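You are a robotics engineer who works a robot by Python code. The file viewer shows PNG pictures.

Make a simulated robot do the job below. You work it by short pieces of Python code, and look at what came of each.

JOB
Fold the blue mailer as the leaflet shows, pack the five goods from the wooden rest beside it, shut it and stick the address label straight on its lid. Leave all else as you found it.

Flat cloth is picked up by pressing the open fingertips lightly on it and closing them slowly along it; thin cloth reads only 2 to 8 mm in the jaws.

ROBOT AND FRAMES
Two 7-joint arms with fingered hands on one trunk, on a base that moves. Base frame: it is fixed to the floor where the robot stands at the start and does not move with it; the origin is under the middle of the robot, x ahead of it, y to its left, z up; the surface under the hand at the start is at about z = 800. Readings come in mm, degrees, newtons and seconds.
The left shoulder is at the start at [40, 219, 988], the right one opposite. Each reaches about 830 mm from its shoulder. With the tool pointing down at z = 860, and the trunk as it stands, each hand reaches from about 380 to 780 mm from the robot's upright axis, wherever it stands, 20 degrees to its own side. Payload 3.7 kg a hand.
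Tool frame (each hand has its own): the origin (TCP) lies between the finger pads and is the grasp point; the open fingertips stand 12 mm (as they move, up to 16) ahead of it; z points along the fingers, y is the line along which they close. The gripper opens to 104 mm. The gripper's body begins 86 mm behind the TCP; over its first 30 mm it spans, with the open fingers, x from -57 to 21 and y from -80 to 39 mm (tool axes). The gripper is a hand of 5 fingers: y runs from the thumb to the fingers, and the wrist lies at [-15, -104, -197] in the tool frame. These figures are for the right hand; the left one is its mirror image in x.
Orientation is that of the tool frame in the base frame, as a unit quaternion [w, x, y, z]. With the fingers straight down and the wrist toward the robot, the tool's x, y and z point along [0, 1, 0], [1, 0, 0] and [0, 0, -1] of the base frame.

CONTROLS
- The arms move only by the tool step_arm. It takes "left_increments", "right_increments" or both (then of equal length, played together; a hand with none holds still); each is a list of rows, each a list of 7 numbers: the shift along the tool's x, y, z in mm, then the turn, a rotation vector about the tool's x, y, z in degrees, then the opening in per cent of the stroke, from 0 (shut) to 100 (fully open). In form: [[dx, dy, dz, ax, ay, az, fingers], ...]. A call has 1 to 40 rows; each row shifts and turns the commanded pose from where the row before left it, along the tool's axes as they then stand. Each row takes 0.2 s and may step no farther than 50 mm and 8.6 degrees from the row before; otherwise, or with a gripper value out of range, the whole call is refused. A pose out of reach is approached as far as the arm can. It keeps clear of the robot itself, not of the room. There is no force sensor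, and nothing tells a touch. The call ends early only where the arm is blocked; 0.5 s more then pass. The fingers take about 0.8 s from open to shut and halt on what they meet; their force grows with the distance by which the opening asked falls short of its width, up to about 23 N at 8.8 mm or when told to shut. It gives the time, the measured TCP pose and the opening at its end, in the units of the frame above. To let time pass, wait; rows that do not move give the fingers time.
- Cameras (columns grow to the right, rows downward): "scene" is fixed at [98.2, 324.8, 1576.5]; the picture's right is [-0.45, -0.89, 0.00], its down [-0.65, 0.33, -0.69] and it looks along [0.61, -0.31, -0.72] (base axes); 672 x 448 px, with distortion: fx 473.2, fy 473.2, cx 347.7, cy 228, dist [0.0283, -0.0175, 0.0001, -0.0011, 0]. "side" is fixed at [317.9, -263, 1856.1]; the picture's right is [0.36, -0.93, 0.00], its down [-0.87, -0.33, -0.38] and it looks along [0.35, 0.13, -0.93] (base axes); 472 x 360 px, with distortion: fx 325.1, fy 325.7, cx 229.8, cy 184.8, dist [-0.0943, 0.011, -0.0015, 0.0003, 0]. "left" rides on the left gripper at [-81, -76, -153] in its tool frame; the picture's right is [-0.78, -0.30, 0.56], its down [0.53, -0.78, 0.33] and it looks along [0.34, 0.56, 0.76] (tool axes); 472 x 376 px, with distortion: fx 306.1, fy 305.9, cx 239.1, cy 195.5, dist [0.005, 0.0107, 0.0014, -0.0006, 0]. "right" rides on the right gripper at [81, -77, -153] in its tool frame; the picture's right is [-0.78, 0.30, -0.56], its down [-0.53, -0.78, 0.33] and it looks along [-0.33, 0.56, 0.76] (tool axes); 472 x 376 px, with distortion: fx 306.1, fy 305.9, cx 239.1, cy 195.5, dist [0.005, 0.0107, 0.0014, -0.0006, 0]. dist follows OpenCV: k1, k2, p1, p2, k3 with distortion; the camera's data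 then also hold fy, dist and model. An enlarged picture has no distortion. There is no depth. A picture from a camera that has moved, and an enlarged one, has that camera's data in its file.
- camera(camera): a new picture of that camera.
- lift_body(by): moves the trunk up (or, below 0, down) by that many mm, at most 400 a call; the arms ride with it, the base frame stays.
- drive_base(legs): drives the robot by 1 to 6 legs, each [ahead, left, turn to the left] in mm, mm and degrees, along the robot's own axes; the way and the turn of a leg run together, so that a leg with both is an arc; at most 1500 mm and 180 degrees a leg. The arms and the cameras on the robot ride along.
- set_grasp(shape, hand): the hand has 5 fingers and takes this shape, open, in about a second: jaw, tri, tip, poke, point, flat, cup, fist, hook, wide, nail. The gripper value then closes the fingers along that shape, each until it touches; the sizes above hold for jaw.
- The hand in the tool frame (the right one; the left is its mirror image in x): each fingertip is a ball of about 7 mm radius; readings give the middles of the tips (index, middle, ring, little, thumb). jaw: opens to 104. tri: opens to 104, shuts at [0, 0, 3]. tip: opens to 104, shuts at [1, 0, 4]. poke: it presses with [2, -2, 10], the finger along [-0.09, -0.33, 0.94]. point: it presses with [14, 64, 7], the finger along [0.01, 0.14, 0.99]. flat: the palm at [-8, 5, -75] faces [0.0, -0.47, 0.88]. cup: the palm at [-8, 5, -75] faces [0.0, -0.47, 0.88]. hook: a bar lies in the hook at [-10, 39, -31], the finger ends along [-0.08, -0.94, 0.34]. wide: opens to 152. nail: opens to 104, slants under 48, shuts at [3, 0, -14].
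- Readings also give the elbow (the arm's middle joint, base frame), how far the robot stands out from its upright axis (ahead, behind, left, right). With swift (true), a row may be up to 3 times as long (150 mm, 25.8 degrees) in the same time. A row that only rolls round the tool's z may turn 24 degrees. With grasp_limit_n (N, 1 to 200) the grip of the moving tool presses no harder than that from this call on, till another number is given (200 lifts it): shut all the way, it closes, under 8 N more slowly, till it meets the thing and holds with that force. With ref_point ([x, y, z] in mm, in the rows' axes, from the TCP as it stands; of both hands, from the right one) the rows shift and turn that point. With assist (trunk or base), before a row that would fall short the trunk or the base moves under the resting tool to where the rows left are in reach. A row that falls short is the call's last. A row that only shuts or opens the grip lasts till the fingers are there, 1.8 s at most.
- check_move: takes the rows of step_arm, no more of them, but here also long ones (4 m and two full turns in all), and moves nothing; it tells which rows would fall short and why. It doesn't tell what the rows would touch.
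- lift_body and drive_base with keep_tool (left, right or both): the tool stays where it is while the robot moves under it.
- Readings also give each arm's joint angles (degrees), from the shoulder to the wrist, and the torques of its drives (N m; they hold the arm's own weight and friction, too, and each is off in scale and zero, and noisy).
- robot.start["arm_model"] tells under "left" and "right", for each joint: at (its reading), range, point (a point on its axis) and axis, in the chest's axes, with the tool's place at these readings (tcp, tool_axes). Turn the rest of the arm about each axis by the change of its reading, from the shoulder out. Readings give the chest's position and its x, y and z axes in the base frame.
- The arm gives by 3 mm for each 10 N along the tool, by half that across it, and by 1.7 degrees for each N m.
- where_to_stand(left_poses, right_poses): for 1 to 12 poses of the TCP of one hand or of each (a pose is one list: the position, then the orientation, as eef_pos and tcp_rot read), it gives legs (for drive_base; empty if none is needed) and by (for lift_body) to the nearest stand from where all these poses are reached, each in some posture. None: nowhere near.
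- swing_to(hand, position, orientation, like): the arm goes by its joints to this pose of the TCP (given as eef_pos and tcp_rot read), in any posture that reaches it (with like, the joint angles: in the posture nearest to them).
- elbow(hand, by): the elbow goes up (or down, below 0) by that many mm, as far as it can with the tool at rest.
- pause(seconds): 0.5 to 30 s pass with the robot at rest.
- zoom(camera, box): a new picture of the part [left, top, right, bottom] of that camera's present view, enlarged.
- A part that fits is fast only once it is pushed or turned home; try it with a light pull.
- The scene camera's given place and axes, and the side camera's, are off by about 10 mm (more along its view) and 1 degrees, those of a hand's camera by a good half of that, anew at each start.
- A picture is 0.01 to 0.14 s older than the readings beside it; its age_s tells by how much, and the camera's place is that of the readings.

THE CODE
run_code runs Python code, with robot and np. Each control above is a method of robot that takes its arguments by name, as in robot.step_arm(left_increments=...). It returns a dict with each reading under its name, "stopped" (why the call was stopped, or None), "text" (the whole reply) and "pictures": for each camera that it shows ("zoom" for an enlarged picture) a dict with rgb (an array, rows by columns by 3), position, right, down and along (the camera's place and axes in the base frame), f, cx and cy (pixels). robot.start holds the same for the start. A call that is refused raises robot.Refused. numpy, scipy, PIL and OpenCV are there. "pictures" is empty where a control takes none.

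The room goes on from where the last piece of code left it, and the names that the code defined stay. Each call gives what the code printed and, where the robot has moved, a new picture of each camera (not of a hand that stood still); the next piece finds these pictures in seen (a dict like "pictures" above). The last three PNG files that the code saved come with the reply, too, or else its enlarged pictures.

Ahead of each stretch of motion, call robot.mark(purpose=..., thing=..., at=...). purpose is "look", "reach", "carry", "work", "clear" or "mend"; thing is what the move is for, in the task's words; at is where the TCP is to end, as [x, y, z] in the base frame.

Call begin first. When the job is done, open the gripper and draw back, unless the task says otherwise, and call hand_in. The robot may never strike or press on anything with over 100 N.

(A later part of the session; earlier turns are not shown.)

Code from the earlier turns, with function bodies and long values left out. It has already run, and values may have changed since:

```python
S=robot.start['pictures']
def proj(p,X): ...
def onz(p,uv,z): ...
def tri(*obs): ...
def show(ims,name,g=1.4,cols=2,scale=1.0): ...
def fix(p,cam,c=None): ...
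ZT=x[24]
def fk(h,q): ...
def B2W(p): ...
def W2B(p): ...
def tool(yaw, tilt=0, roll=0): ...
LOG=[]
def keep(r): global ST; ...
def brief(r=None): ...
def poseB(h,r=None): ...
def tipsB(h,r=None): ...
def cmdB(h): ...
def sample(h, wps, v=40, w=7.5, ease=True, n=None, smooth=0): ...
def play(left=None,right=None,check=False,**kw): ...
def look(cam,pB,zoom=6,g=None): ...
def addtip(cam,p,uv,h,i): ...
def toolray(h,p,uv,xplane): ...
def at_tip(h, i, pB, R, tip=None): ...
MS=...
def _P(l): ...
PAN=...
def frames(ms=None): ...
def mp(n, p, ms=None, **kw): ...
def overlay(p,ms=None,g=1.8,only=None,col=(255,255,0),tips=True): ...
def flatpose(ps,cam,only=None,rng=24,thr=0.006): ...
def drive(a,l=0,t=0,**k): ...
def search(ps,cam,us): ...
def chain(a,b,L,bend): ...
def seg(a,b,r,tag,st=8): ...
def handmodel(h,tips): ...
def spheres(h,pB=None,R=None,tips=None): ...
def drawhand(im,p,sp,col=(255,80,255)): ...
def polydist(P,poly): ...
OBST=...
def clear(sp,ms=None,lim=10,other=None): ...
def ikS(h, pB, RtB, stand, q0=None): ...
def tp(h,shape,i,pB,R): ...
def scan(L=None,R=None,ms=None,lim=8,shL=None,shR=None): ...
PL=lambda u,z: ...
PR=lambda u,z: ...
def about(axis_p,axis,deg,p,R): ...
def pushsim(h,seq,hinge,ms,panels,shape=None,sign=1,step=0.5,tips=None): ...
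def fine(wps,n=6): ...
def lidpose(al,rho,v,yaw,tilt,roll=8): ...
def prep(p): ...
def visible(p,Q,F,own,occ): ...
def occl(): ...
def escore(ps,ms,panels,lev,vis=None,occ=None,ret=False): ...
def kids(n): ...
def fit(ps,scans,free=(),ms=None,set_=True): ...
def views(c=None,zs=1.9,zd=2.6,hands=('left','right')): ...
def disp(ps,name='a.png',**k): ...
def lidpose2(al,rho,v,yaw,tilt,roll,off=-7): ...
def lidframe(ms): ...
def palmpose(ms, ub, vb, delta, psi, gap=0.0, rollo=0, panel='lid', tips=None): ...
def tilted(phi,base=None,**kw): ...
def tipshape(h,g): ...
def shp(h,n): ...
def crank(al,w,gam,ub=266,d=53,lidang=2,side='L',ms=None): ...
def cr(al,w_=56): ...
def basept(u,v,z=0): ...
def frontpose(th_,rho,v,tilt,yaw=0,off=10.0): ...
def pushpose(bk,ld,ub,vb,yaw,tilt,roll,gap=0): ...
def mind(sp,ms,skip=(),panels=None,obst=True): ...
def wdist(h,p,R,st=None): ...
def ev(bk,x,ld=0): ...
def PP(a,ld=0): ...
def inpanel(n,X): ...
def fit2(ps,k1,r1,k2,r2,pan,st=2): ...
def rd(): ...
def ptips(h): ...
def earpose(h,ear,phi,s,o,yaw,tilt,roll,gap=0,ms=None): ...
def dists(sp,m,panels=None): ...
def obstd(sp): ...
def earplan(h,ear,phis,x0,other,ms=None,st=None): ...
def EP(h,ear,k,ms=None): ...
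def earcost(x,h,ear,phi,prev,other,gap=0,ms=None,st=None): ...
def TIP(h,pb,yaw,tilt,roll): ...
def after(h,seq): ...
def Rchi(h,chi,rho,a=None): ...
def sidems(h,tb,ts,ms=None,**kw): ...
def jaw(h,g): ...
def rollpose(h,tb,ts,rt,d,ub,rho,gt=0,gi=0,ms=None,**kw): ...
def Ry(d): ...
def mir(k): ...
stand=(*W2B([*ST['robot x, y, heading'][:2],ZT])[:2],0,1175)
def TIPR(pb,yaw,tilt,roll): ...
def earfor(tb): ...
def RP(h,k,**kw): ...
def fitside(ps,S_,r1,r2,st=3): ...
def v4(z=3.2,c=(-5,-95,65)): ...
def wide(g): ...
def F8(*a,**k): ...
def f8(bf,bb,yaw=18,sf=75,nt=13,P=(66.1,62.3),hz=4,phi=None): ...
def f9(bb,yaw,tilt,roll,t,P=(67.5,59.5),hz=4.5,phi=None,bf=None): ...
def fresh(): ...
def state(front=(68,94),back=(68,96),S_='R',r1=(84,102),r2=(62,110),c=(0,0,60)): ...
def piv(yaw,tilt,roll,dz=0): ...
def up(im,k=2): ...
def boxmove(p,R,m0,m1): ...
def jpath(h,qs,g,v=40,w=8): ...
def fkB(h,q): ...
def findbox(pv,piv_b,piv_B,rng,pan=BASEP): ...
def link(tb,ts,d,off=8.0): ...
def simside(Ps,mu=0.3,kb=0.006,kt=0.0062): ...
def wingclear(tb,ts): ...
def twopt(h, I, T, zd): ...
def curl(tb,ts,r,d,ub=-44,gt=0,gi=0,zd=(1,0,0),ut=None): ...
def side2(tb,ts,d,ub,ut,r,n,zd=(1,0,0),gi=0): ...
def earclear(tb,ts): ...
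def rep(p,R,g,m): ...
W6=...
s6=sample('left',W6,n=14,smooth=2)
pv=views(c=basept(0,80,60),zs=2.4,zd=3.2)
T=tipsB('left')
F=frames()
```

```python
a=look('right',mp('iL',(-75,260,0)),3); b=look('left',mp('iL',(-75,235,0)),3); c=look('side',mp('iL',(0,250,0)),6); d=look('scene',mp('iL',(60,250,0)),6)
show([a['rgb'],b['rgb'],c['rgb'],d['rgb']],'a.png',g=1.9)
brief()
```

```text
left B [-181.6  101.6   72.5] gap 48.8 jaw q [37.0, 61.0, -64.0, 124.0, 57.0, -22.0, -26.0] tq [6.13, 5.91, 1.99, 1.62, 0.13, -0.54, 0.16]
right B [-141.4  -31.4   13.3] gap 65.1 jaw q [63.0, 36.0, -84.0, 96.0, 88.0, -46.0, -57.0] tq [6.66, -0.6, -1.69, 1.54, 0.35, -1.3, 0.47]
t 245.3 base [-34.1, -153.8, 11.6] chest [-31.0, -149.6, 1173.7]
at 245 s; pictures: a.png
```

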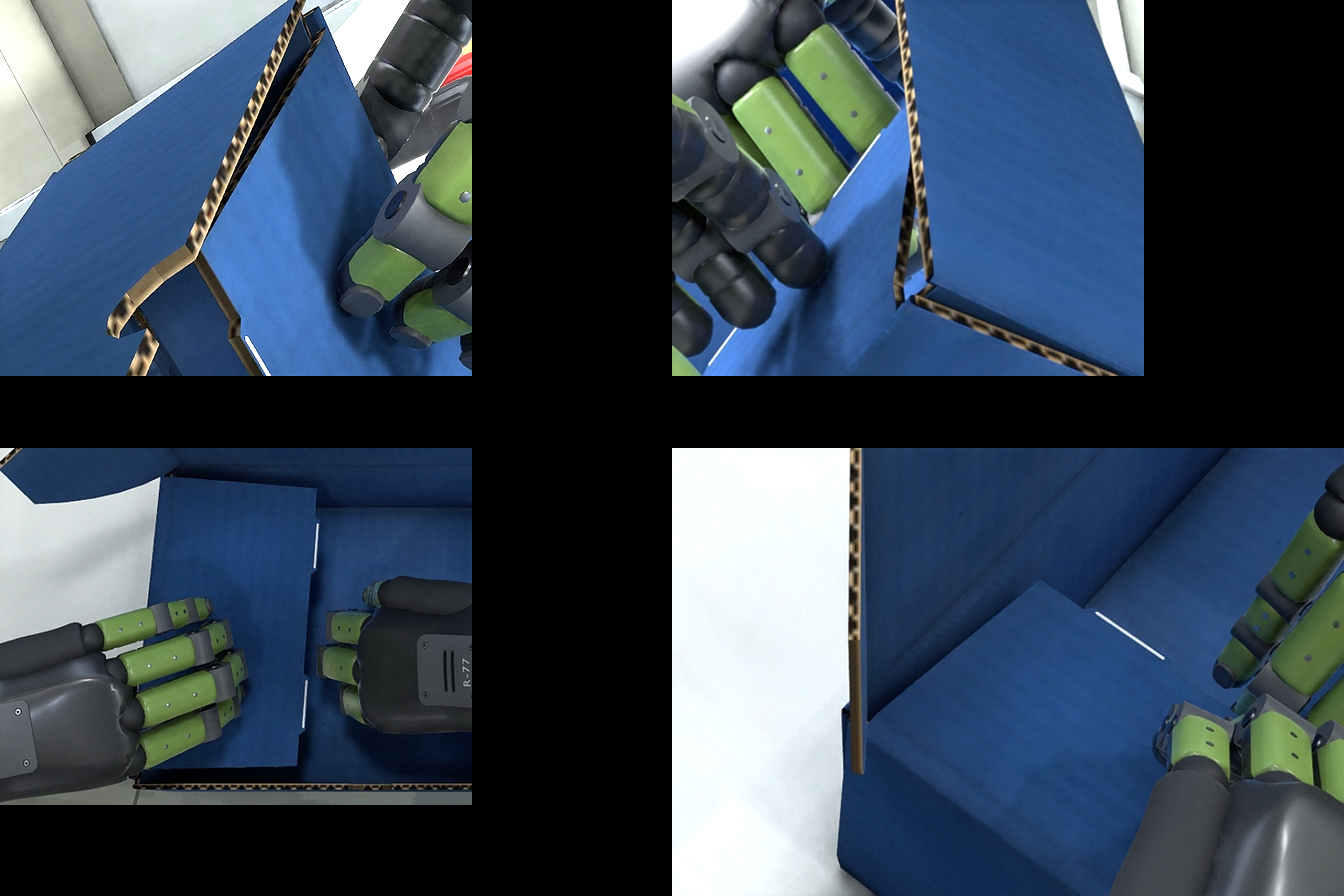

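```python
MS['oL']=89
KS=[(89,124,56,50,-30,67,1,0),(89,145,50,54,-28,72,1,0),(89,157,36,65,-26,80,1,0)]
for k in KS:
    p,R,g,m,chi=rollpose('left',*k); print(k[:2],round(chi),*rep(p,R,g,m))
s7=sample('left',[RP('left',k) for k in KS],n=16,smooth=2)
robot.mark(purpose='work',thing='left inner side panel of the mailer',at=B2W(s7[-1][0]).tolist())
play(left=s7); brief()
pv=views(c=basept(0,80,50),zs=2.4,zd=3.2)
fit(pv,{},free=('u','v','a')); fitside(pv,'L',(82,96),(130,170),st=2); fit(pv,{},free=('oL','tL','iL','wL','lid','front','back'))
disp(pv); 
T=tipsB('left'); F=frames()
print('thumb in oL',(T[4]-F['oL'][1])@F['oL'][0],'index in iL',(T[0]-F['iL'][1])@F['iL'][0])
```

```text
(89, 124) 172 {'g': 45, 'p': [-180.0, 96.0, 62.0], 'z': [0.41, -0.07, -0.91], 'y': [0.16, -0.98, 0.14], 'wd': 328} {'fL:t3': 1.1, 'oL:t3': -0.3, 'iL:i3': -0.7}
(89, 145) 185 {'g': 38, 'p': [-178.0, 99.0, 49.0], 'z': [0.29, 0.14, -0.95], 'y': [0.16, -0.98, -0.1], 'wd': 347} {'fL:t3': 1.2, 'oL:t3': 0.0, 'iL:i3': -0.5, 'iL:m3': 3.1, 'HAND r2/r1': 17.4}
(89, 157) 191 {'g': 35, 'p': [-176.0, 101.0, 33.0], 'z': [0.14, 0.22, -0.97], 'y': [0.16, -0.97, -0.19], 'wd': 381} {'fL:t3': 0.7, 'oL:t3': -0.2, 'iL:i3': -0.7, 'iL:m3': 1.1, 'HAND r1/r1': 7.0}
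left at [-176.1  101.2   34.3] err [-0.1  0.2  1.6] ang [-0.1 -0.1  0.1] gap 33.8
left B [-176.1  101.2   34.3] gap 33.8 jaw q [54.0, 42.0, -69.0, 112.0, 63.0, -68.0, -20.0] tq [11.19, 3.12, 3.3, 1.58, 0.1, -0.24, 0.18]
right B [-142.5  -31.    13.8] gap 63.3 jaw q [63.0, 36.0, -84.0, 97.0, 88.0, -46.0, -56.0] tq [6.4, 0.66, -1.19, 0.73, 0.0, -1.05, 0.11]
t 248.9 base [-34.1, -153.8, 11.5] chest [-30.5, -151.4, 1174.7]
{'u': -132.5, 'v': -0.8, 'a': 9.2}
{'oL': 89.0, 'tL': 78.0, 'iL': 76.5, 'wL': 39.5, 'lid': 2.5, 'front': 86.2, 'back': 85.0}
thumb in oL [-26.6 160.1 -10. ] index in iL [-31.9 271.1  -6.1]
at 249 s; pictures: scene, left, side, a.png
```

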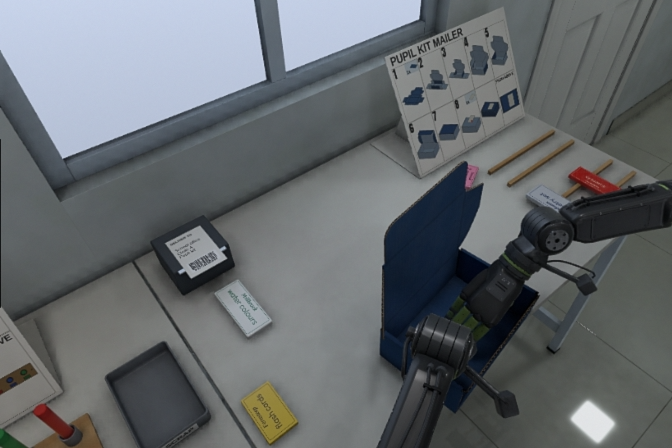

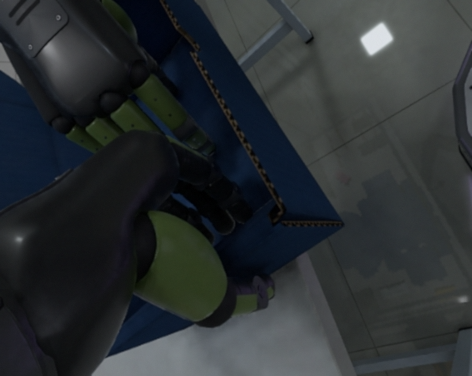

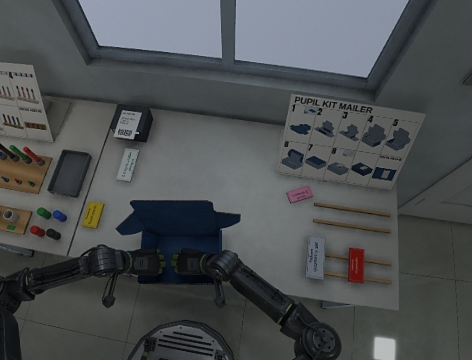

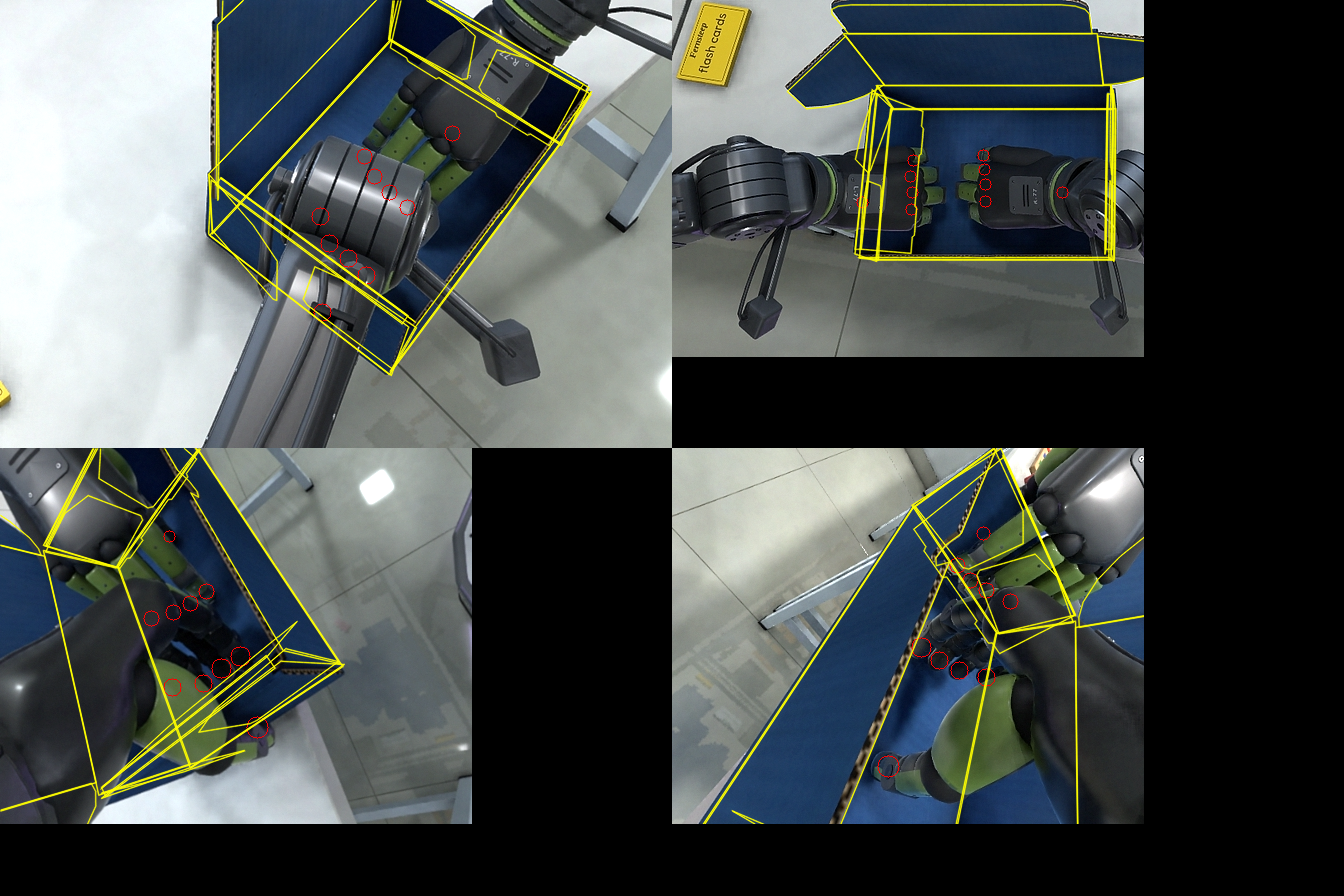

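```python
KS=[(89,168,31,65,-25,80,0,0),(89,178,23,62,-25,80,0,0)]
s8=sample('left',[RP('left',k) for k in KS],n=11,smooth=1)
p,R,g=s8[-1]; s8+= [(p,R,4),(p,R,0)]
robot.mark(purpose='work',thing='left inner side panel of the mailer',at=B2W(p).tolist())
play(left=s8); brief()
a=look('right',mp('base',(-40,105,5)),2.5); b=look('left',mp('base',(-50,110,20)),2.5); c=look('side',mp('base',(0,90,0)),6); d=look('scene',mp('base',(50,110,40)),5)
show([a['rgb'],b['rgb'],c['rgb'],d['rgb']],'a.png',g=1.9)
T=tipsB('left'); F=frames(); print(np.round((T-F['base'][1])@F['base'][0],1))
```

```text
left at [-177.8  110.8   28.4] err [-1.1 -1.2  5.3] ang [-0.1 -0.4 -0.1] gap 24.4
left B [-177.8  110.8   28.4] gap 24.4 jaw q [51.0, 45.0, -68.0, 113.0, 64.0, -62.0, -24.0] tq [8.51, 3.36, 1.87, 0.66, 0.22, -0.31, 0.15]
right B [-143.7  -31.    14.1] gap 65.6 jaw q [63.0, 36.0, -84.0, 97.0, 88.0, -46.0, -57.0] tq [6.77, 0.43, -0.46, 0.64, -0.27, -0.92, 0.15]
t 251.9 base [-34.1, -153.8, 11.6] chest [-30.5, -151.4, 1174.6]
[[-32.  101.3  22.4]
 [-15.2 100.6  26. ]
 [ -1.  101.5  31.1]
 [ 13.3  96.5  45.9]
 [-27.1 130.5  28.9]]
at 252 s; pictures: scene, left, side, a.png
```

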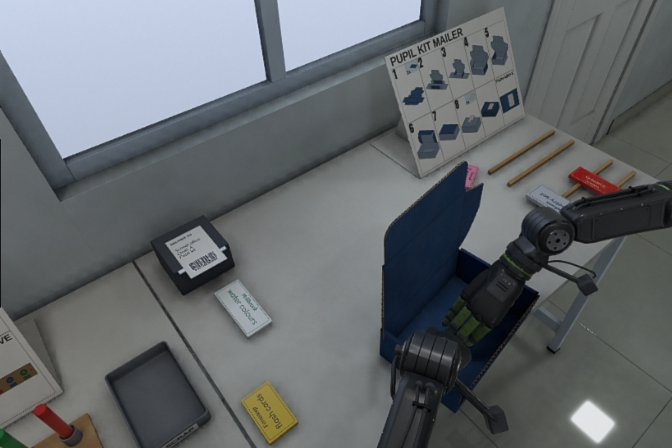

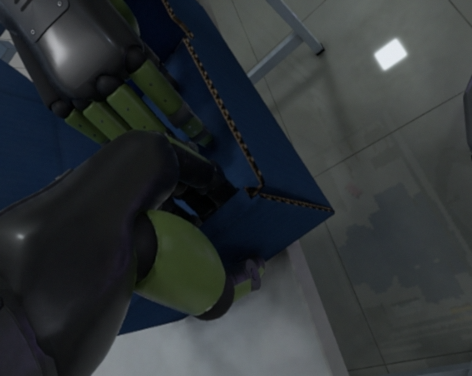

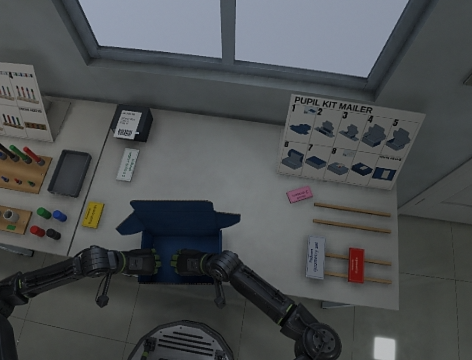

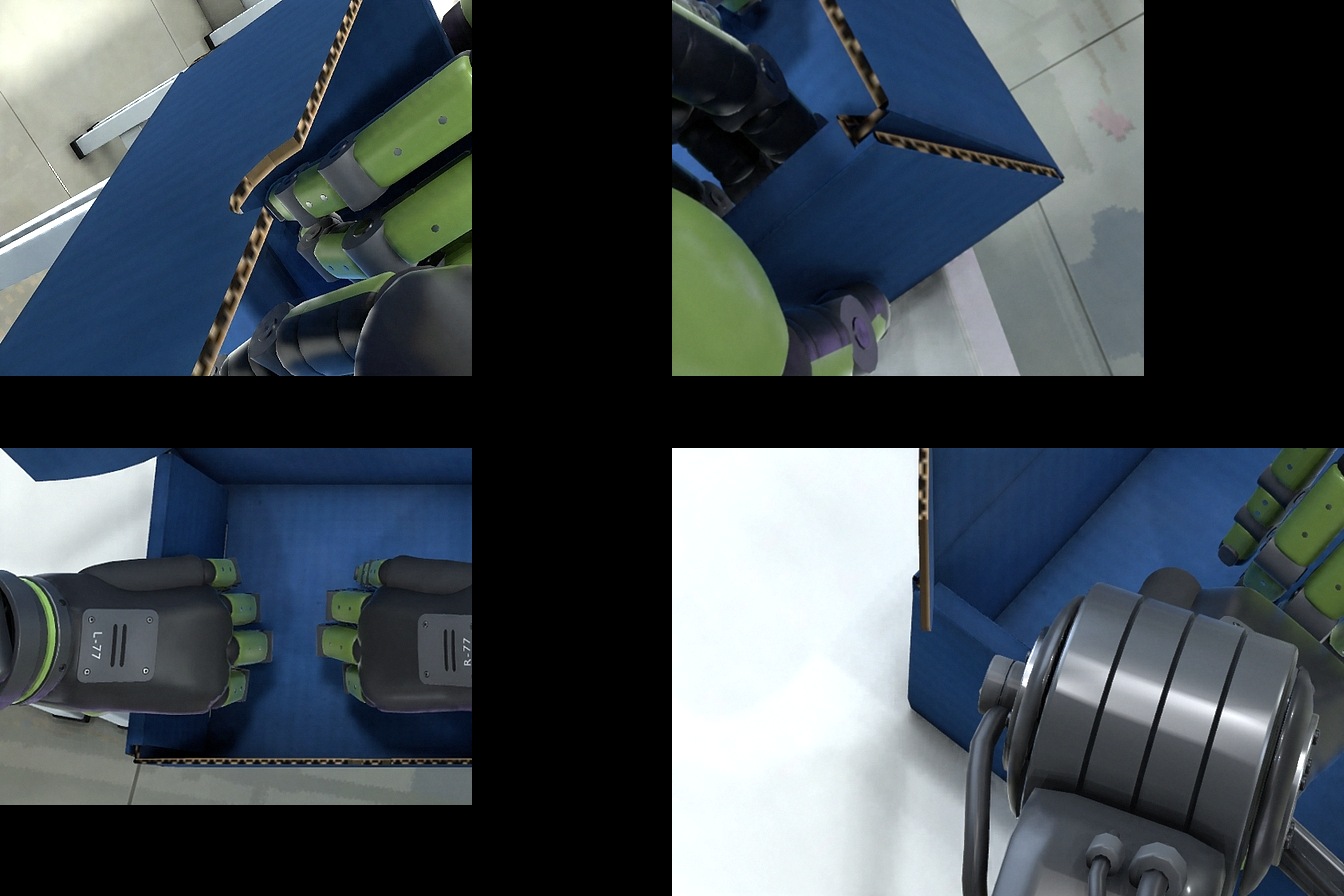

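```python
keep(robot.pause(seconds=1.0)); brief()
T=tipsB('left'); F=frames(); print(np.round((T-F['base'][1])@F['base'][0],1)); print(np.array(ST['left_fingertips']))
for i,L in enumerate(LOG[-40:]):
    print(len(LOG)-40+i,L['t'],L['right_finger_gap'],L['left_finger_gap'],np.round(W2B(L['right_eef_pos']),1),np.round(W2B(L['left_eef_pos']),1))
```

```text
left B [-177.5  114.7   27.6] gap 13.9 jaw q [51.0, 46.0, -68.0, 113.0, 65.0, -62.0, -24.0] tq [9.15, 0.65, 2.38, 1.35, 0.33, 0.68, 0.12]
right B [-143.6  -30.9   14. ] gap 64.5 jaw q [62.0, 36.0, -84.0, 96.0, 88.0, -46.0, -57.0] tq [6.13, -0.16, -0.78, 0.9, -0.04, -0.92, 0.16]
t 253.2 base [-34.1, -153.8, 11.5] chest [-31.6, -149.8, 1174.0]
[[-32.1 111.1  23.2]
 [-14.9 110.   27.3]
 [  0.1 109.9  31.8]
 [ 14.2 106.6  45.6]
 [-26.4 130.4  27.7]]
[[ -6.6  10.5   1.9]
 [ 11.   11.1   0.8]
 [ 26.6  10.7  -1. ]
 [ 42.9  12.2 -12.5]
 [ -0.6  -9.2   1. ]]
58 143.4 63.4 96.3 [-145.1 -244.5   92.7] [-126.1  120.3  123.6]
59 144.3 63.4 92.8 [-144.7 -244.5   92.8] [-126.2  120.2  123.4]
60 145.9 0.1 95.6 [-144.8 -244.6   92.8] [-126.2  120.2  123.5]
61 148.5 96.0 95.6 [-143.9 -244.7   94.1] [-124.5  121.3  123.9]
62 152.8 96.0 71.5 [ -47.9 -252.3   20.5] [-140.3   47.1   13.6]
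63 155.6 96.0 72.0 [-110.2 -134.1   10.8] [-140.6   47.2   12.7]
64 160.0 0.0 71.9 [-199.3 -123.8   12.4] [-141.1   47.7   13.2]
65 166.8 95.8 70.8 [-259.3 -191.9  -50.1] [-140.7   48.7   13.5]
66 167.7 97.4 70.8 [-259.1 -191.9  -50.1] [-140.7   48.7   13.5]
67 172.5 51.9 70.9 [-202.  -163.9   67.7] [-140.5   48.4   13.5]
68 175.9 58.0 71.3 [-171.7 -101.3   86.3] [-140.7   48.7   12.7]
69 177.3 51.7 71.3 [-170.6 -101.7   80.7] [-140.7   48.7   12.7]
70 178.8 44.4 71.3 [-170.7 -104.5   80.7] [-140.7   48.6   12.7]
71 181.8 77.3 71.3 [-172.  -106.6   99.3] [-140.6   48.7   12.7]
72 184.5 57.6 71.3 [-169.2  -98.    82.1] [-140.5   48.7   12.7]
73 188.4 56.6 97.7 [-167.5  -95.2   82.5] [-148.9  118.5  106.6]
74 189.3 56.4 150.9 [-167.4  -95.    83.2] [-148.7  118.3  106.7]
75 190.8 56.3 152.1 [-167.6  -96.3   81.9] [-140.4  114.7   67.3]
76 192.5 56.3 137.5 [-167.1  -96.5   82.2] [-140.9  119.2   72. ]
77 193.0 56.6 134.1 [-166.8  -96.7   81.7] [-141.1  119.1   72.2]
78 195.4 56.3 131.0 [-168.   -96.3   79.4] [-111.9  105.5   92.6]
79 197.5 57.2 130.7 [-171.6  -98.5   82.2] [-132.3  112.8   73.6]
80 199.8 56.8 130.1 [-171.1  -97.2   80.6] [-127.6   92.8   64.4]
81 203.3 32.9 130.9 [-167.1 -100.3   54.1] [-126.1   92.7   62.6]
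82 206.8 20.3 130.5 [-168.  -107.1   45.7] [-127.1   92.3   62.6]
83 210.3 35.0 131.0 [-165.2 -102.1   31. ] [-127.6   91.5   60.3]
84 213.5 13.3 131.0 [-168.3 -109.6   25.7] [-127.7   91.9   60.3]
85 218.9 8.3 131.1 [-130.9 -124.7   27.8] [-262.2  214.1  -67.3]
86 219.8 8.3 98.0 [-131.  -124.7   27.7] [-262.   213.8  -67.7]
87 221.4 7.7 97.7 [-136.1 -121.6   26.6] [-261.7  213.9  -66.4]
88 223.1 37.5 97.7 [-136.9 -116.5   33.3] [-261.7  213.9  -66.4]
89 227.9 63.6 59.1 [-146.1  -29.8   13.1] [-289.5  183.7   -2. ]
90 232.3 61.9 44.2 [-147.4  -30.    12.3] [-236.   177.5   51.5]
91 235.5 61.9 83.0 [-147.3  -29.9   12.3] [-250.6  164.    44.6]
92 238.8 62.3 52.5 [-148.   -29.7   12.9] [-224.   164.8   47.9]
93 241.5 66.7 60.0 [-143.6  -32.1   12.8] [-198.9  135.4   74. ]
94 245.3 65.1 48.8 [-141.4  -31.4   13.3] [-181.6  101.6   72.5]
95 248.9 63.3 33.8 [-142.5  -31.    13.8] [-176.1  101.2   34.3]
96 251.9 65.6 24.4 [-143.7  -31.    14.1] [-177.8  110.8   28.4]
97 253.2 64.5 13.9 [-143.6  -30.9   14. ] [-177.5  114.7   27.6]
at 253 s; pictures: scene, left, side
```

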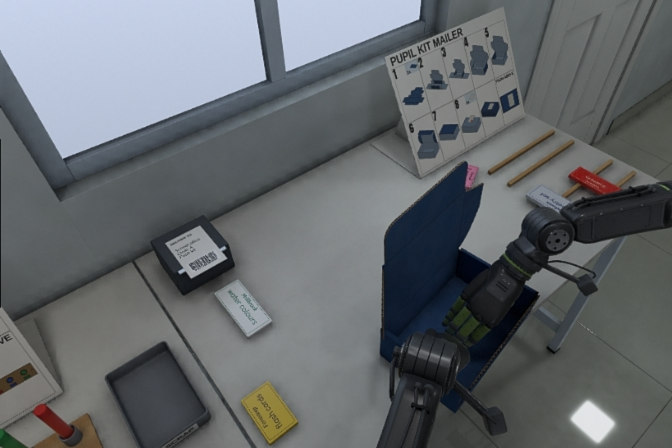

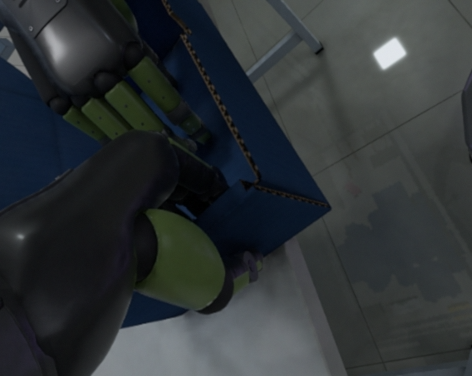

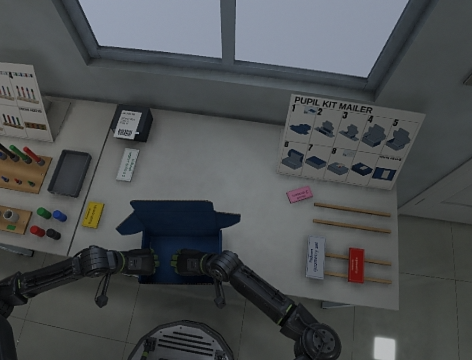

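```python
print(OBST); print(stand)
print({k:v for k,v in ST.items() if 'stand' in k or 'out' in k})
for n in ['wL','wR','tuck','lid','back','front']: print(n,PAN[n][0],PAN[n][1],np.round(PAN[n][2][:,:2],1).tolist())
G0={'geo':(-55,-445,25),'pen':(-64,-553,25),'era':(150,-362,10),'wat':(170,274,15),'fla':(-35,340,12)}
PV={n:[look('scene',c,6),look('side',c,6)] for n,c in G0.items()}
show([PV[n][i]['rgb'] for n in ['geo','pen','era'] for i in (0,1)],'a.png',g=1.3)
show([PV[n][i]['rgb'] for n in ['wat','fla'] for i in (0,1)],'b.png',g=1.3)
```

```text
{'table': ((-187.5, 425), (-760, 1000), (-40, -1.5)), 'disp': ((272, 400), (230, 348), (0, 74)), 'water': ((105, 238), (244, 304), (0, 20)), 'flash': ((-81, 11), (312, 368), (0, 15)), 'eras': ((110, 195), (-420, -305), (0, 20)), 'geo': ((-130, 20), (-480, -410), (0, 35)), 'wall': ((425, 500), (-900, 900), (0, 900)), 'leaf': ((222, 420), (-700, -260), (0, 40)), 'leaf2': ((250, 420), (-700, -260), (0, 110)), 'leaf3': ((285, 420), (-700, -260), (0, 270))}
(np.float64(-598.0068711372144), np.float64(1.1476828096282845), 0, 1175)
{'stands out': [492.0, 337.0, 505.0, 459.0]}
wL lid ((0, 111), (1, 0)) [[159.7, 111.8], [160.7, 120.9], [166.2, 134.0], [180.3, 151.1], [199.5, 166.2], [224.7, 180.6], [280.6, 180.6], [304.2, 111.8]]
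wR lid ((0, -111), (-1, 0)) [[159.7, -111.8], [160.7, -120.9], [166.2, -134.0], [180.3, -151.1], [199.5, -166.2], [224.7, -180.6], [280.6, -180.6], [304.2, -111.8]]
tuck lid ((308.5, 0), (0, -1)) [[310.8, -107.3], [361.7, -107.3], [372.7, -104.4], [380.4, -96.7], [383.3, -85.6], [383.3, 85.6], [380.4, 96.7], [372.7, 104.4], [361.7, 107.3], [310.8, 107.3]]
lid back ((155.5, 0), (0, -1)) [[156.7, -111.8], [310.8, -111.8], [310.8, 111.8], [156.7, 111.8]]
back base ((78.5, 0), (0, -1)) [[79.1, -120.2], [156.7, -120.2], [156.7, 120.2], [79.1, 120.2]]
front base ((-78.5, 0), (0, 1)) [[-79.1, -120.2], [-157.2, -120.2], [-157.2, -11.1], [-149.1, -8.1], [-146.1, 0.0], [-149.1, 8.1], [-157.2, 11.1], [-157.2, 120.2], [-79.1, 120.2]]
at 253 s; pictures: a.png, b.png
```

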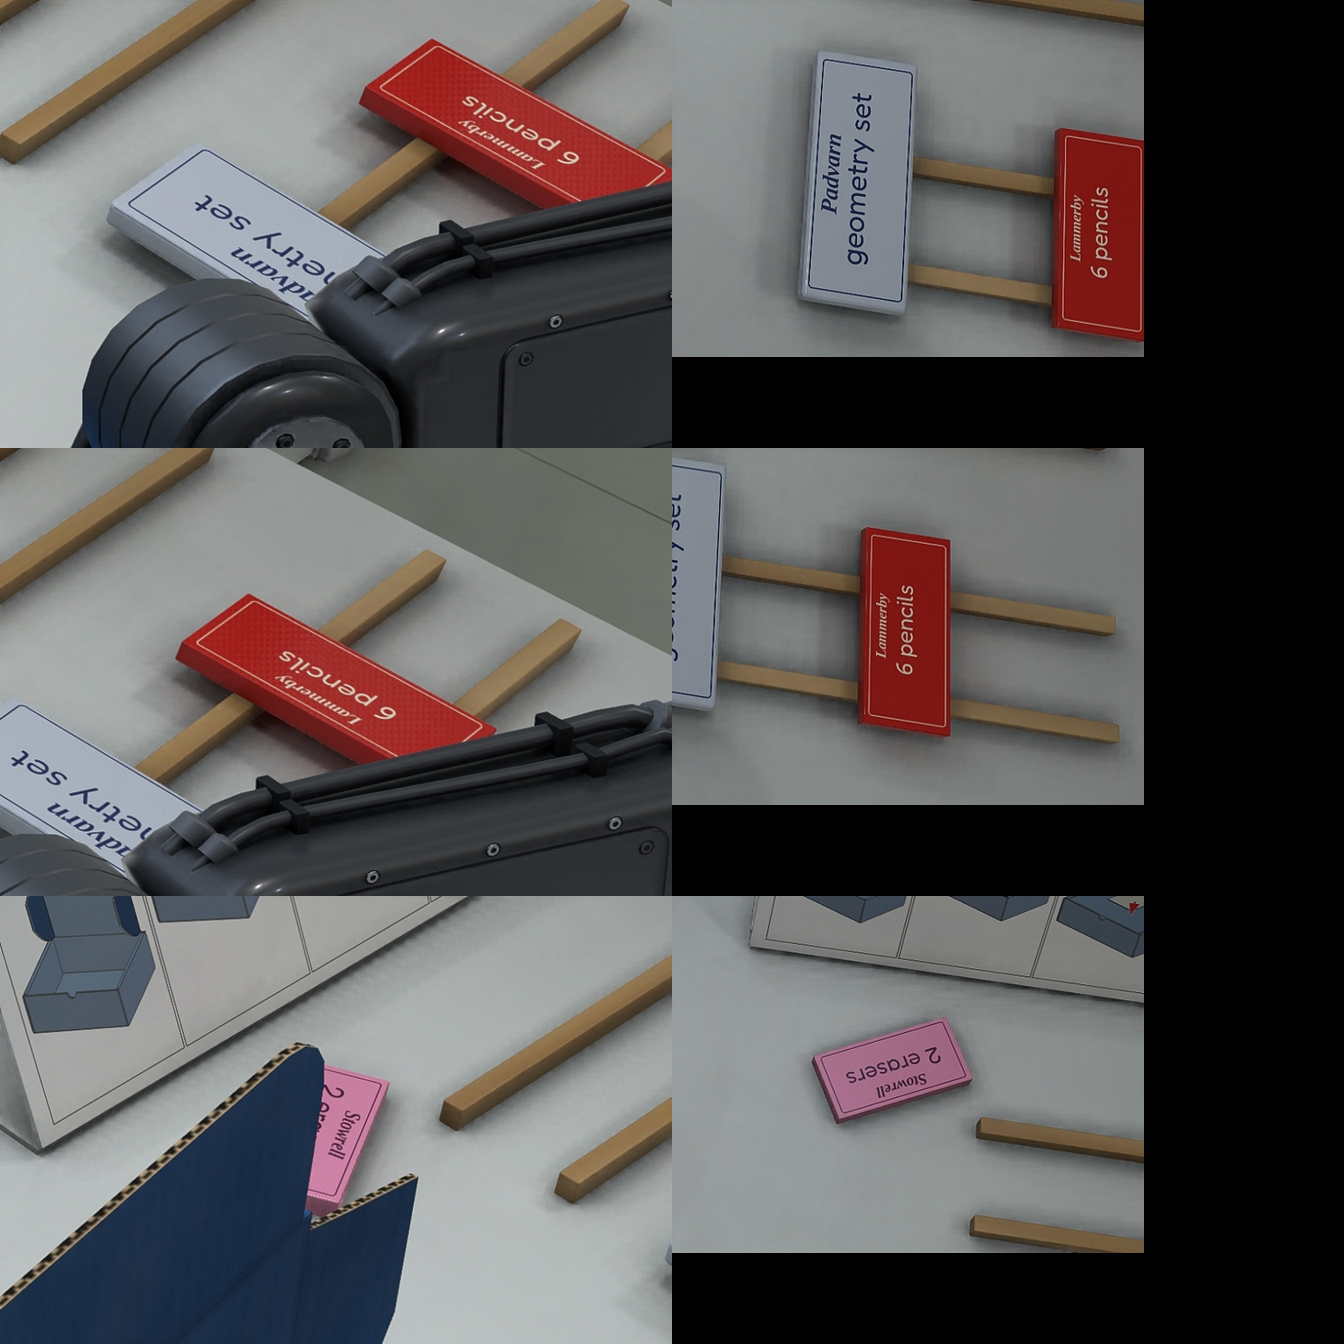

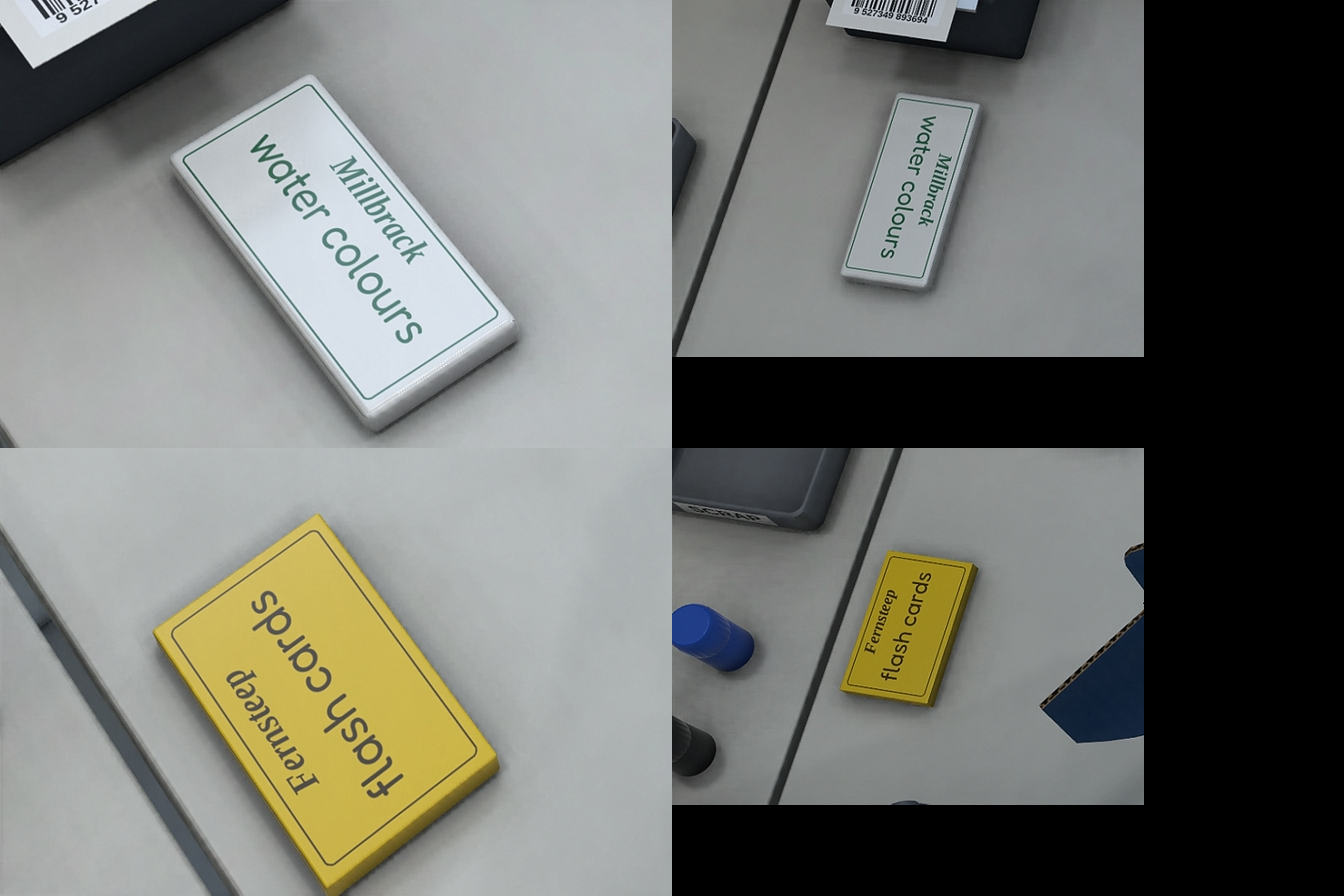

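```python
C={'geo':([(108,207),(200,145),None,None],[(146,52),(244,63),(233,312),(131,298)]),
'pen':([(183,190),(248,146),(496,280),None],[(194,80),(278,93),(278,288),(190,274)]),
'era':([None,None,(389,185),(341,307)],[(143,161),(275,122),(299,182),(168,222)]),
'wat':([(171,157),(309,73),(516,320),(369,415)],[(226,93),(307,103),(256,284),(170,273)]),
'fla':([(153,185),(318,66),(497,307),(327,440)],[(217,103),(302,114),(256,255),(169,242)])}
GD={}
for n,(a,b) in C.items():
    zs=[]
    for x,y in zip(a,b):
        if x: X,res=tri((PV[n][0],x),(PV[n][1],y)); print(n,W2B(X),res); zs.append(W2B(X)[2])
    z=np.mean(zs); Q=W2B(onz(PV[n][1],b,z+ZT)); e1=(Q[0]-Q[3]+Q[1]-Q[2])/2; e2=(Q[0]-Q[1]+Q[3]-Q[2])/2
    if np.linalg.norm(e2)>np.linalg.norm(e1): e1,e2=e2,e1
    GD[n]=dict(c=Q.mean(0),L=np.linalg.norm(e1),W=np.linalg.norm(e2),a=np.degrees(np.arctan2(e1[1],e1[0]))); print('  ',GD[n])
def vert(p,top,bot):
    # height of an upright edge whose top is the 3D point top (B), its foot seen at pixel bot
    zs=np.arange(-10,40,.25); d=[np.linalg.norm(proj(p,B2W([top[0],top[1],z]))[0]-bot) for z in zs]; return zs[np.argmin(d)],min(d)
print('pen foot',vert(PV['pen'][0],W2B(onz(PV['pen'][0],[(183,190)],GD['pen']['c'][2]+ZT))[0],(176,209)))
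print('geo foot',vert(PV['geo'][0],W2B(onz(PV['geo'][0],[(110,206)],GD['geo']['c'][2]+ZT))[0],(107,224)))
print('wat foot',vert(PV['wat'][0],W2B(onz(PV['wat'][0],[(369,415)],GD['wat']['c'][2]+ZT))[0],(374,432)))
print('fla foot',vert(PV['fla'][0],W2B(onz(PV['fla'][0],[(497,307)],GD['fla']['c'][2]+ZT))[0],(499,323)))
print('sticks',W2B(tri((PV['pen'][0],(446,111)),(PV['pen'][1],(443,186)))[0]),W2B(tri((PV['pen'][0],(581,181)),(PV['pen'][1],(446,294)))[0]),W2B(tri((PV['era'][0],(460,215)),(PV['era'][1],(309,239)))[0]))
```

```text
geo [  11.9 -395.5   16.7] [0.4 0.4]
geo [  11.9 -451.3   18.7] [1.5 1.5]
   {'c': array([ -57. , -423.8,   17.7]), 'L': np.float64(138.84399760994975), 'W': np.float64(55.71134316082518), 'a': np.float64(0.3897541097025699)}
pen [ -11.5 -532.4   20.5] [0.5 0.5]
pen [ -10.7 -581.5   17.3] [0.3 0.3]
pen [-119.8 -581.4   17.9] [0.3 0.3]
   {'c': array([ -65.9, -557.1,   18.6]), 'L': np.float64(108.9348891526818), 'W': np.float64(47.99234738554049), 'a': np.float64(0.018610545069116004)}
era [ 155.2 -400.9    7.8] [0.3 0.3]
era [ 117.9 -327.1    7.1] [0.8 0.8]
   {'c': array([ 155.1, -355.2,    7.5]), 'L': np.float64(83.55668112233607), 'W': np.float64(39.8455518729362), 'a': np.float64(116.5470283311814)}
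wat [233.1 302.    7.9] [0. 0.]
wat [234.3 248.8   8. ] [0.1 0.1]
wat [107.8 247.    5.9] [0.5 0.5]
wat [106.5 301.    7.3] [0. 0.]
   {'c': array([170.6, 274.8,   7.3]), 'L': np.float64(126.9079313403781), 'W': np.float64(53.726685711084954), 'a': np.float64(0.8453390492262337)}
fla [ 10.  372.1   4.8] [0. 0.]
fla [ 10.9 317.7   5.1] [0.5 0.5]
fla [-79.  317.3   5.9] [0.2 0.2]
fla [-79.4 371.5   5.5] [0.1 0.1]
   {'c': array([-34.3, 344.7,   5.3]), 'L': np.float64(89.59219453865872), 'W': np.float64(53.98519708070851), 'a': np.float64(0.12503876750854456)}
pen foot (np.float64(8.5), np.float64(0.8916660918083557))
geo foot (np.float64(8.75), np.float64(3.065938887054315))
wat foot (np.float64(-2.75), np.float64(0.5445675287124849))
fla foot (np.float64(-5.5), np.float64(1.7562296474764958))
sticks [ -46.7 -677.9    7.9] [-106.6 -677.7    8. ] [ 122.2 -408.7    7.4]
at 253 s; pictures: none, as the robot has not moved
```

```python
print([ (j['range']) for j in robot.start['arm_model']['right']['joints']] if 'joints' in robot.start['arm_model']['right'] else robot.start['arm_model']['right'])
print(robot.start['stands out'], [L['stands out'] for L in LOG[::8]])
for g in (100,80,70,60,50,40): print(g,np.round(jaw('right',g),1).tolist())
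show([robot.camera(camera=c)['pictures'][c]['rgb'] for c in ('left','right','side','scene')],'a.png',g=1.8)
```

```text
{'at': [102.8, 25.8, -65.7, 91.72, -111.87, 102.9, -121.26], 'range': [[-66.0, 170.0], [-23.0, 147.0], [-147.0, 147.0], [2.0, 144.0], [-164.0, 164.0], [-115.0, 115.0], [-172.0, 172.0]], 'point': [[38.3, -151.5, 0.5], [38.3, -220.0, 0.5], [121.9, -261.4, 19.5], [322.6, -341.7, 73.9], [365.5, -271.9, 123.6], [418.9, -106.1, 219.9], [452.1, -106.0, 176.1]], 'axis': [[0.0, -1.0, -0.0009], [0.2232, 0.0008, -0.9748], [0.8776, -0.4354, 0.2006], [-0.378, -0.3712, 0.8482], [0.2684, 0.8329, 0.4841], [-0.6815, 0.5193, -0.5156], [0.6037, 0.0007, -0.7972]], 'slides': [False, False, False, False, False, False, False], 'tcp': [523.8, -90.9, 22.9], 'tool_axes': [[-0.0001, 1.0, 0.0008], [1.0, 0.0001, 0.0023], [0.0023, 0.0008, -1.0]]}
[603.0, 427.0, 532.0, 415.0] [[603.0, 335.0, 579.0, 440.0], [539.0, 335.0, 429.0, 441.0], [501.0, 336.0, 428.0, 504.0], [688.0, 335.0, 494.0, 365.0], [452.0, 336.0, 561.0, 415.0], [571.0, 336.0, 348.0, 419.0], [633.0, 336.0, 409.0, 476.0], [408.0, 337.0, 568.0, 475.0], [490.0, 337.0, 462.0, 547.0], [490.0, 337.0, 462.0, 567.0], [543.0, 337.0, 392.0, 561.0], [523.0, 336.0, 289.0, 484.0], [492.0, 337.0, 503.0, 459.0]]
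100 [[6.4, 58.5, 4.0], [-10.9, 58.7, 4.0], [-28.2, 59.7, 1.3], [-43.6, 56.5, -18.3], [0.1, -58.6, 2.1]]
80 [[6.3, 48.2, 4.0], [-10.9, 48.4, 4.0], [-28.0, 49.4, 1.0], [-43.3, 47.2, -17.0], [0.1, -48.5, 2.3]]
70 [[6.3, 43.0, 4.0], [-10.9, 43.2, 4.0], [-27.8, 44.2, 0.9], [-43.1, 42.6, -16.4], [0.1, -43.4, 2.4]]
60 [[6.2, 37.9, 4.0], [-10.9, 38.0, 4.0], [-27.7, 39.0, 0.8], [-43.0, 37.9, -15.8], [0.1, -38.4, 2.5]]
50 [[6.2, 32.8, 4.0], [-11.0, 32.8, 4.0], [-27.6, 33.8, 0.6], [-42.8, 33.2, -15.2], [0.0, -33.3, 2.6]]
40 [[6.2, 27.6, 4.0], [-11.0, 27.7, 4.0], [-27.5, 28.7, 0.5], [-42.6, 28.6, -14.5], [0.0, -28.2, 2.6]]
at 253 s; pictures: a.png
```

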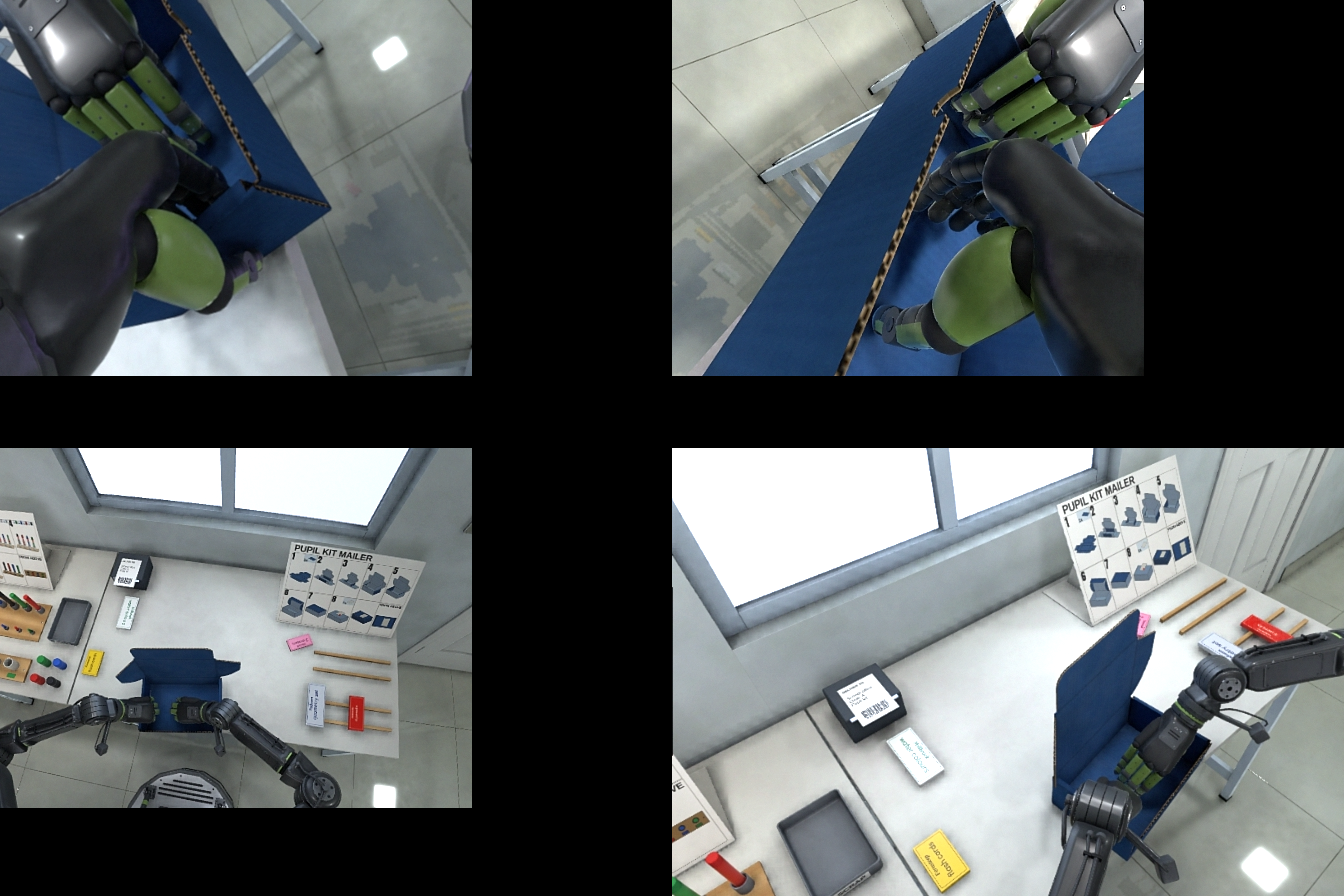

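```python
ps=fix(S['side'],'side')
for z in (200,300,400): print(z,W2B(onz(ps,[(178,322)],z)))
qR=np.array(ST['right_joint angles']); qL=np.array(ST['left_joint angles'])
def tst(st,items):
    print('stand',st)
    for n,h,p,R in items:
        q,e=ikS(h,p,R,st,qR if h=='right' else qL); print('  ',n,h,round(wdist(h,np.array(p,float),R,st)),q.astype(int).tolist(),e)
items=[('geo90','right',(-57,-424,20),tool(90)),('pen90','right',(-66,-557,20),tool(90)),('pen-90','right',(-66,-557,20),tool(-90)),('era','right',(155,-355,10),tool(26.5)),
('boxR90','right',(-80,-45,10),tool(90)),('boxR0','right',(-80,0,30),tool(0)),('wat','left',(150,275,10),tool(-90)),('fla','left',(-34,345,10),tool(-90)),('boxL','left',(-80,45,10),tool(-90))]
for st in [(-500,0,0,1100),(-470,-40,0,1100),(-470,-40,0,1175),(-450,-60,0,1130)]: tst(st,items)
```

```text
200 [[-348.2   65.7 -602.4]]
300 [[-344.1   51.1 -502.4]]
400 [[-339.9   36.6 -402.4]]
stand (-500, 0, 0, 1100)
   geo90 right 528 [66, 68, -71, 68, 120, -86, -94] 0.0
   pen90 right 609 [75, 55, -72, 19, 112, -106, -125] 0.0
   pen-90 right 454 [103, 58, -147, 109, 41, -90, -172] 153.1
   era right 573 [74, 43, -76, 49, 96, -51, -28] 0.0
   boxR90 right 413 [71, 39, -82, 103, 94, -57, -33] 0.0
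   boxR0 right 352 [57, 17, -71, 117, 25, -106, 78] 0.0
   wat left 653 [80, 17, -62, 8, 100, -86, -103] 28.1
   fla left 507 [52, 58, -48, 75, 106, -87, -80] 0.0
   boxL left 413 [57, 35, -63, 103, 85, -70, -33] 0.0
stand (-470, -40, 0, 1100)
   geo90 right 481 [65, 74, -73, 84, 121, -78, -87] 0.0
   pen90 right 560 [66, 72, -71, 55, 121, -94, -108] 0.0
   pen-90 right 409 [106, 56, -147, 118, 48, -97, -172] 134.6
   era right 532 [73, 48, -78, 67, 87, -49, -12] 0.0
   boxR90 right 394 [71, 34, -83, 107, 86, -56, -22] 0.0
   boxR0 right 355 [62, 10, -79, 117, 28, -109, 88] 0.0
   wat left 636 [80, 22, -63, 8, 101, -90, -107] 16.6
   fla left 502 [48, 65, -47, 77, 110, -87, -85] 0.0
   boxL left 379 [54, 44, -62, 111, 87, -68, -34] 0.0
stand (-470, -40, 0, 1175)
   geo90 right 499 [56, 69, -74, 78, 121, -71, -94] 0.0
   pen90 right 575 [56, 66, -69, 47, 121, -89, -116] 0.0
   pen-90 right 430 [95, 56, -147, 109, 39, -85, -172] 115.1
   era right 550 [66, 45, -79, 60, 89, -41, -18] 0.0
   boxR90 right 417 [62, 33, -86, 102, 81, -50, -27] 0.0
   boxR0 right 377 [36, 8, -68, 111, 2, -104, 69] 0.0
   wat left 651 [72, 21, -60, 8, 100, -83, -111] 26.6
   fla left 520 [41, 60, -46, 71, 107, -82, -92] 0.0
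   boxL left 404 [47, 43, -66, 105, 82, -61, -41] 0.0
stand (-450, -60, 0, 1130)
   geo90 right 459 [61, 75, -75, 90, 121, -71, -86] 0.0
   pen90 right 537 [60, 76, -73, 65, 125, -86, -107] 0.0
   pen-90 right 390 [102, 56, -147, 119, 47, -95, -172] 116.3
   era right 514 [68, 50, -77, 73, 81, -45, -5] 0.0
   boxR90 right 390 [66, 32, -84, 108, 79, -54, -17] 0.0
   boxR0 right 363 [53, 6, -79, 115, 18, -111, 85] 0.0
   wat left 629 [76, 24, -61, 8, 101, -90, -110] 12.0
   fla left 503 [43, 68, -47, 77, 112, -84, -91] 0.0
   boxL left 367 [49, 49, -63, 114, 86, -64, -37] 0.0
at 253 s; pictures: none, as the robot has not moved
```

```python
pv=views(c=basept(0,0,60),zs=2.0,zd=2.8); fit(pv,{},free=('u','v','a'))
MS.update(oL=90,tL=88,iL=89,fL=90,bL=90)
m1={**MS,'u':-62,'v':-30,'a':0}
pL,RL=poseB('left'); pL=pL+[0,0,0.5]; pL1,RL1=boxmove(pL,RL,MS,m1)
pR,RR=poseB('right')
sR=sample('right',[(pR+[0,0,45],RR,62),(pR+[-5,-15,112],RR,66),((-175,-190,135),tool(92,1.3),70),((-205,-385,100),tool(90.4,1.3),72)],v=30,smooth=2)
sL=sample('left',[(pL,RL,0)],n=4)
with after('left',sL): sL+=sample('left',[(pL1,RL1,0)],n=9)
sL+=[(pL1,RL1,0),(pL1,RL1,18),(pL1,RL1,36)]
print(len(sR),len(sL))
ms=[MS]*4+[{**MS,**{k:MS[k]+(m1[k]-MS[k])*t for k in 'uva'}} for t in np.linspace(0.06,1,9)]
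scan(sL,sR,ms,lim=6)
play(left=sL,right=sR,check=True)
```

```text
{'u': -132.7, 'v': -0.8, 'a': 9.3}
17 16
17 rows {'L fL:i3': (0.8, 3), 'L fL:m3': (1.9, 3), 'L fL:t3': (-1.8, 0), 'L bL:r3': (4.0, 11), 'L oL:i3': (3.5, 3), 'L oL:t2': (5.7, 0), 'L oL:t3': (-4.5, 0), 'L iL:i3': (-5.9, 3), 'L iL:m3': (-4.6, 3), 'L iL:r3': (-4.2, 3), 'L iL:l3': (-0.1, 3), 'L iL:t3': (4.9, 0), 'L fL:r3': (4.5, 3), 'L oL:m3': (4.6, 3), 'L bL:l3': (5.4, 3), 'L oL:r3': (4.8, 3)}
every row is in reach
left fingertips at the last pose, as now bent (base frame): [[444.0, 26.0, 826.0], [460.0, 28.0, 830.0], [475.0, 30.0, 835.0], [490.0, 30.0, 848.0], [446.0, 45.0, 831.0]]
right fingertips at the last pose, as now bent (base frame): [[414.0, -418.0, 898.0], [430.0, -414.0, 898.0], [446.0, -409.0, 902.0], [460.0, -405.0, 914.0], [436.0, -493.0, 897.0]]
at 253 s; pictures: scene, side, 854_zoom.png, 855_zoom.png
```

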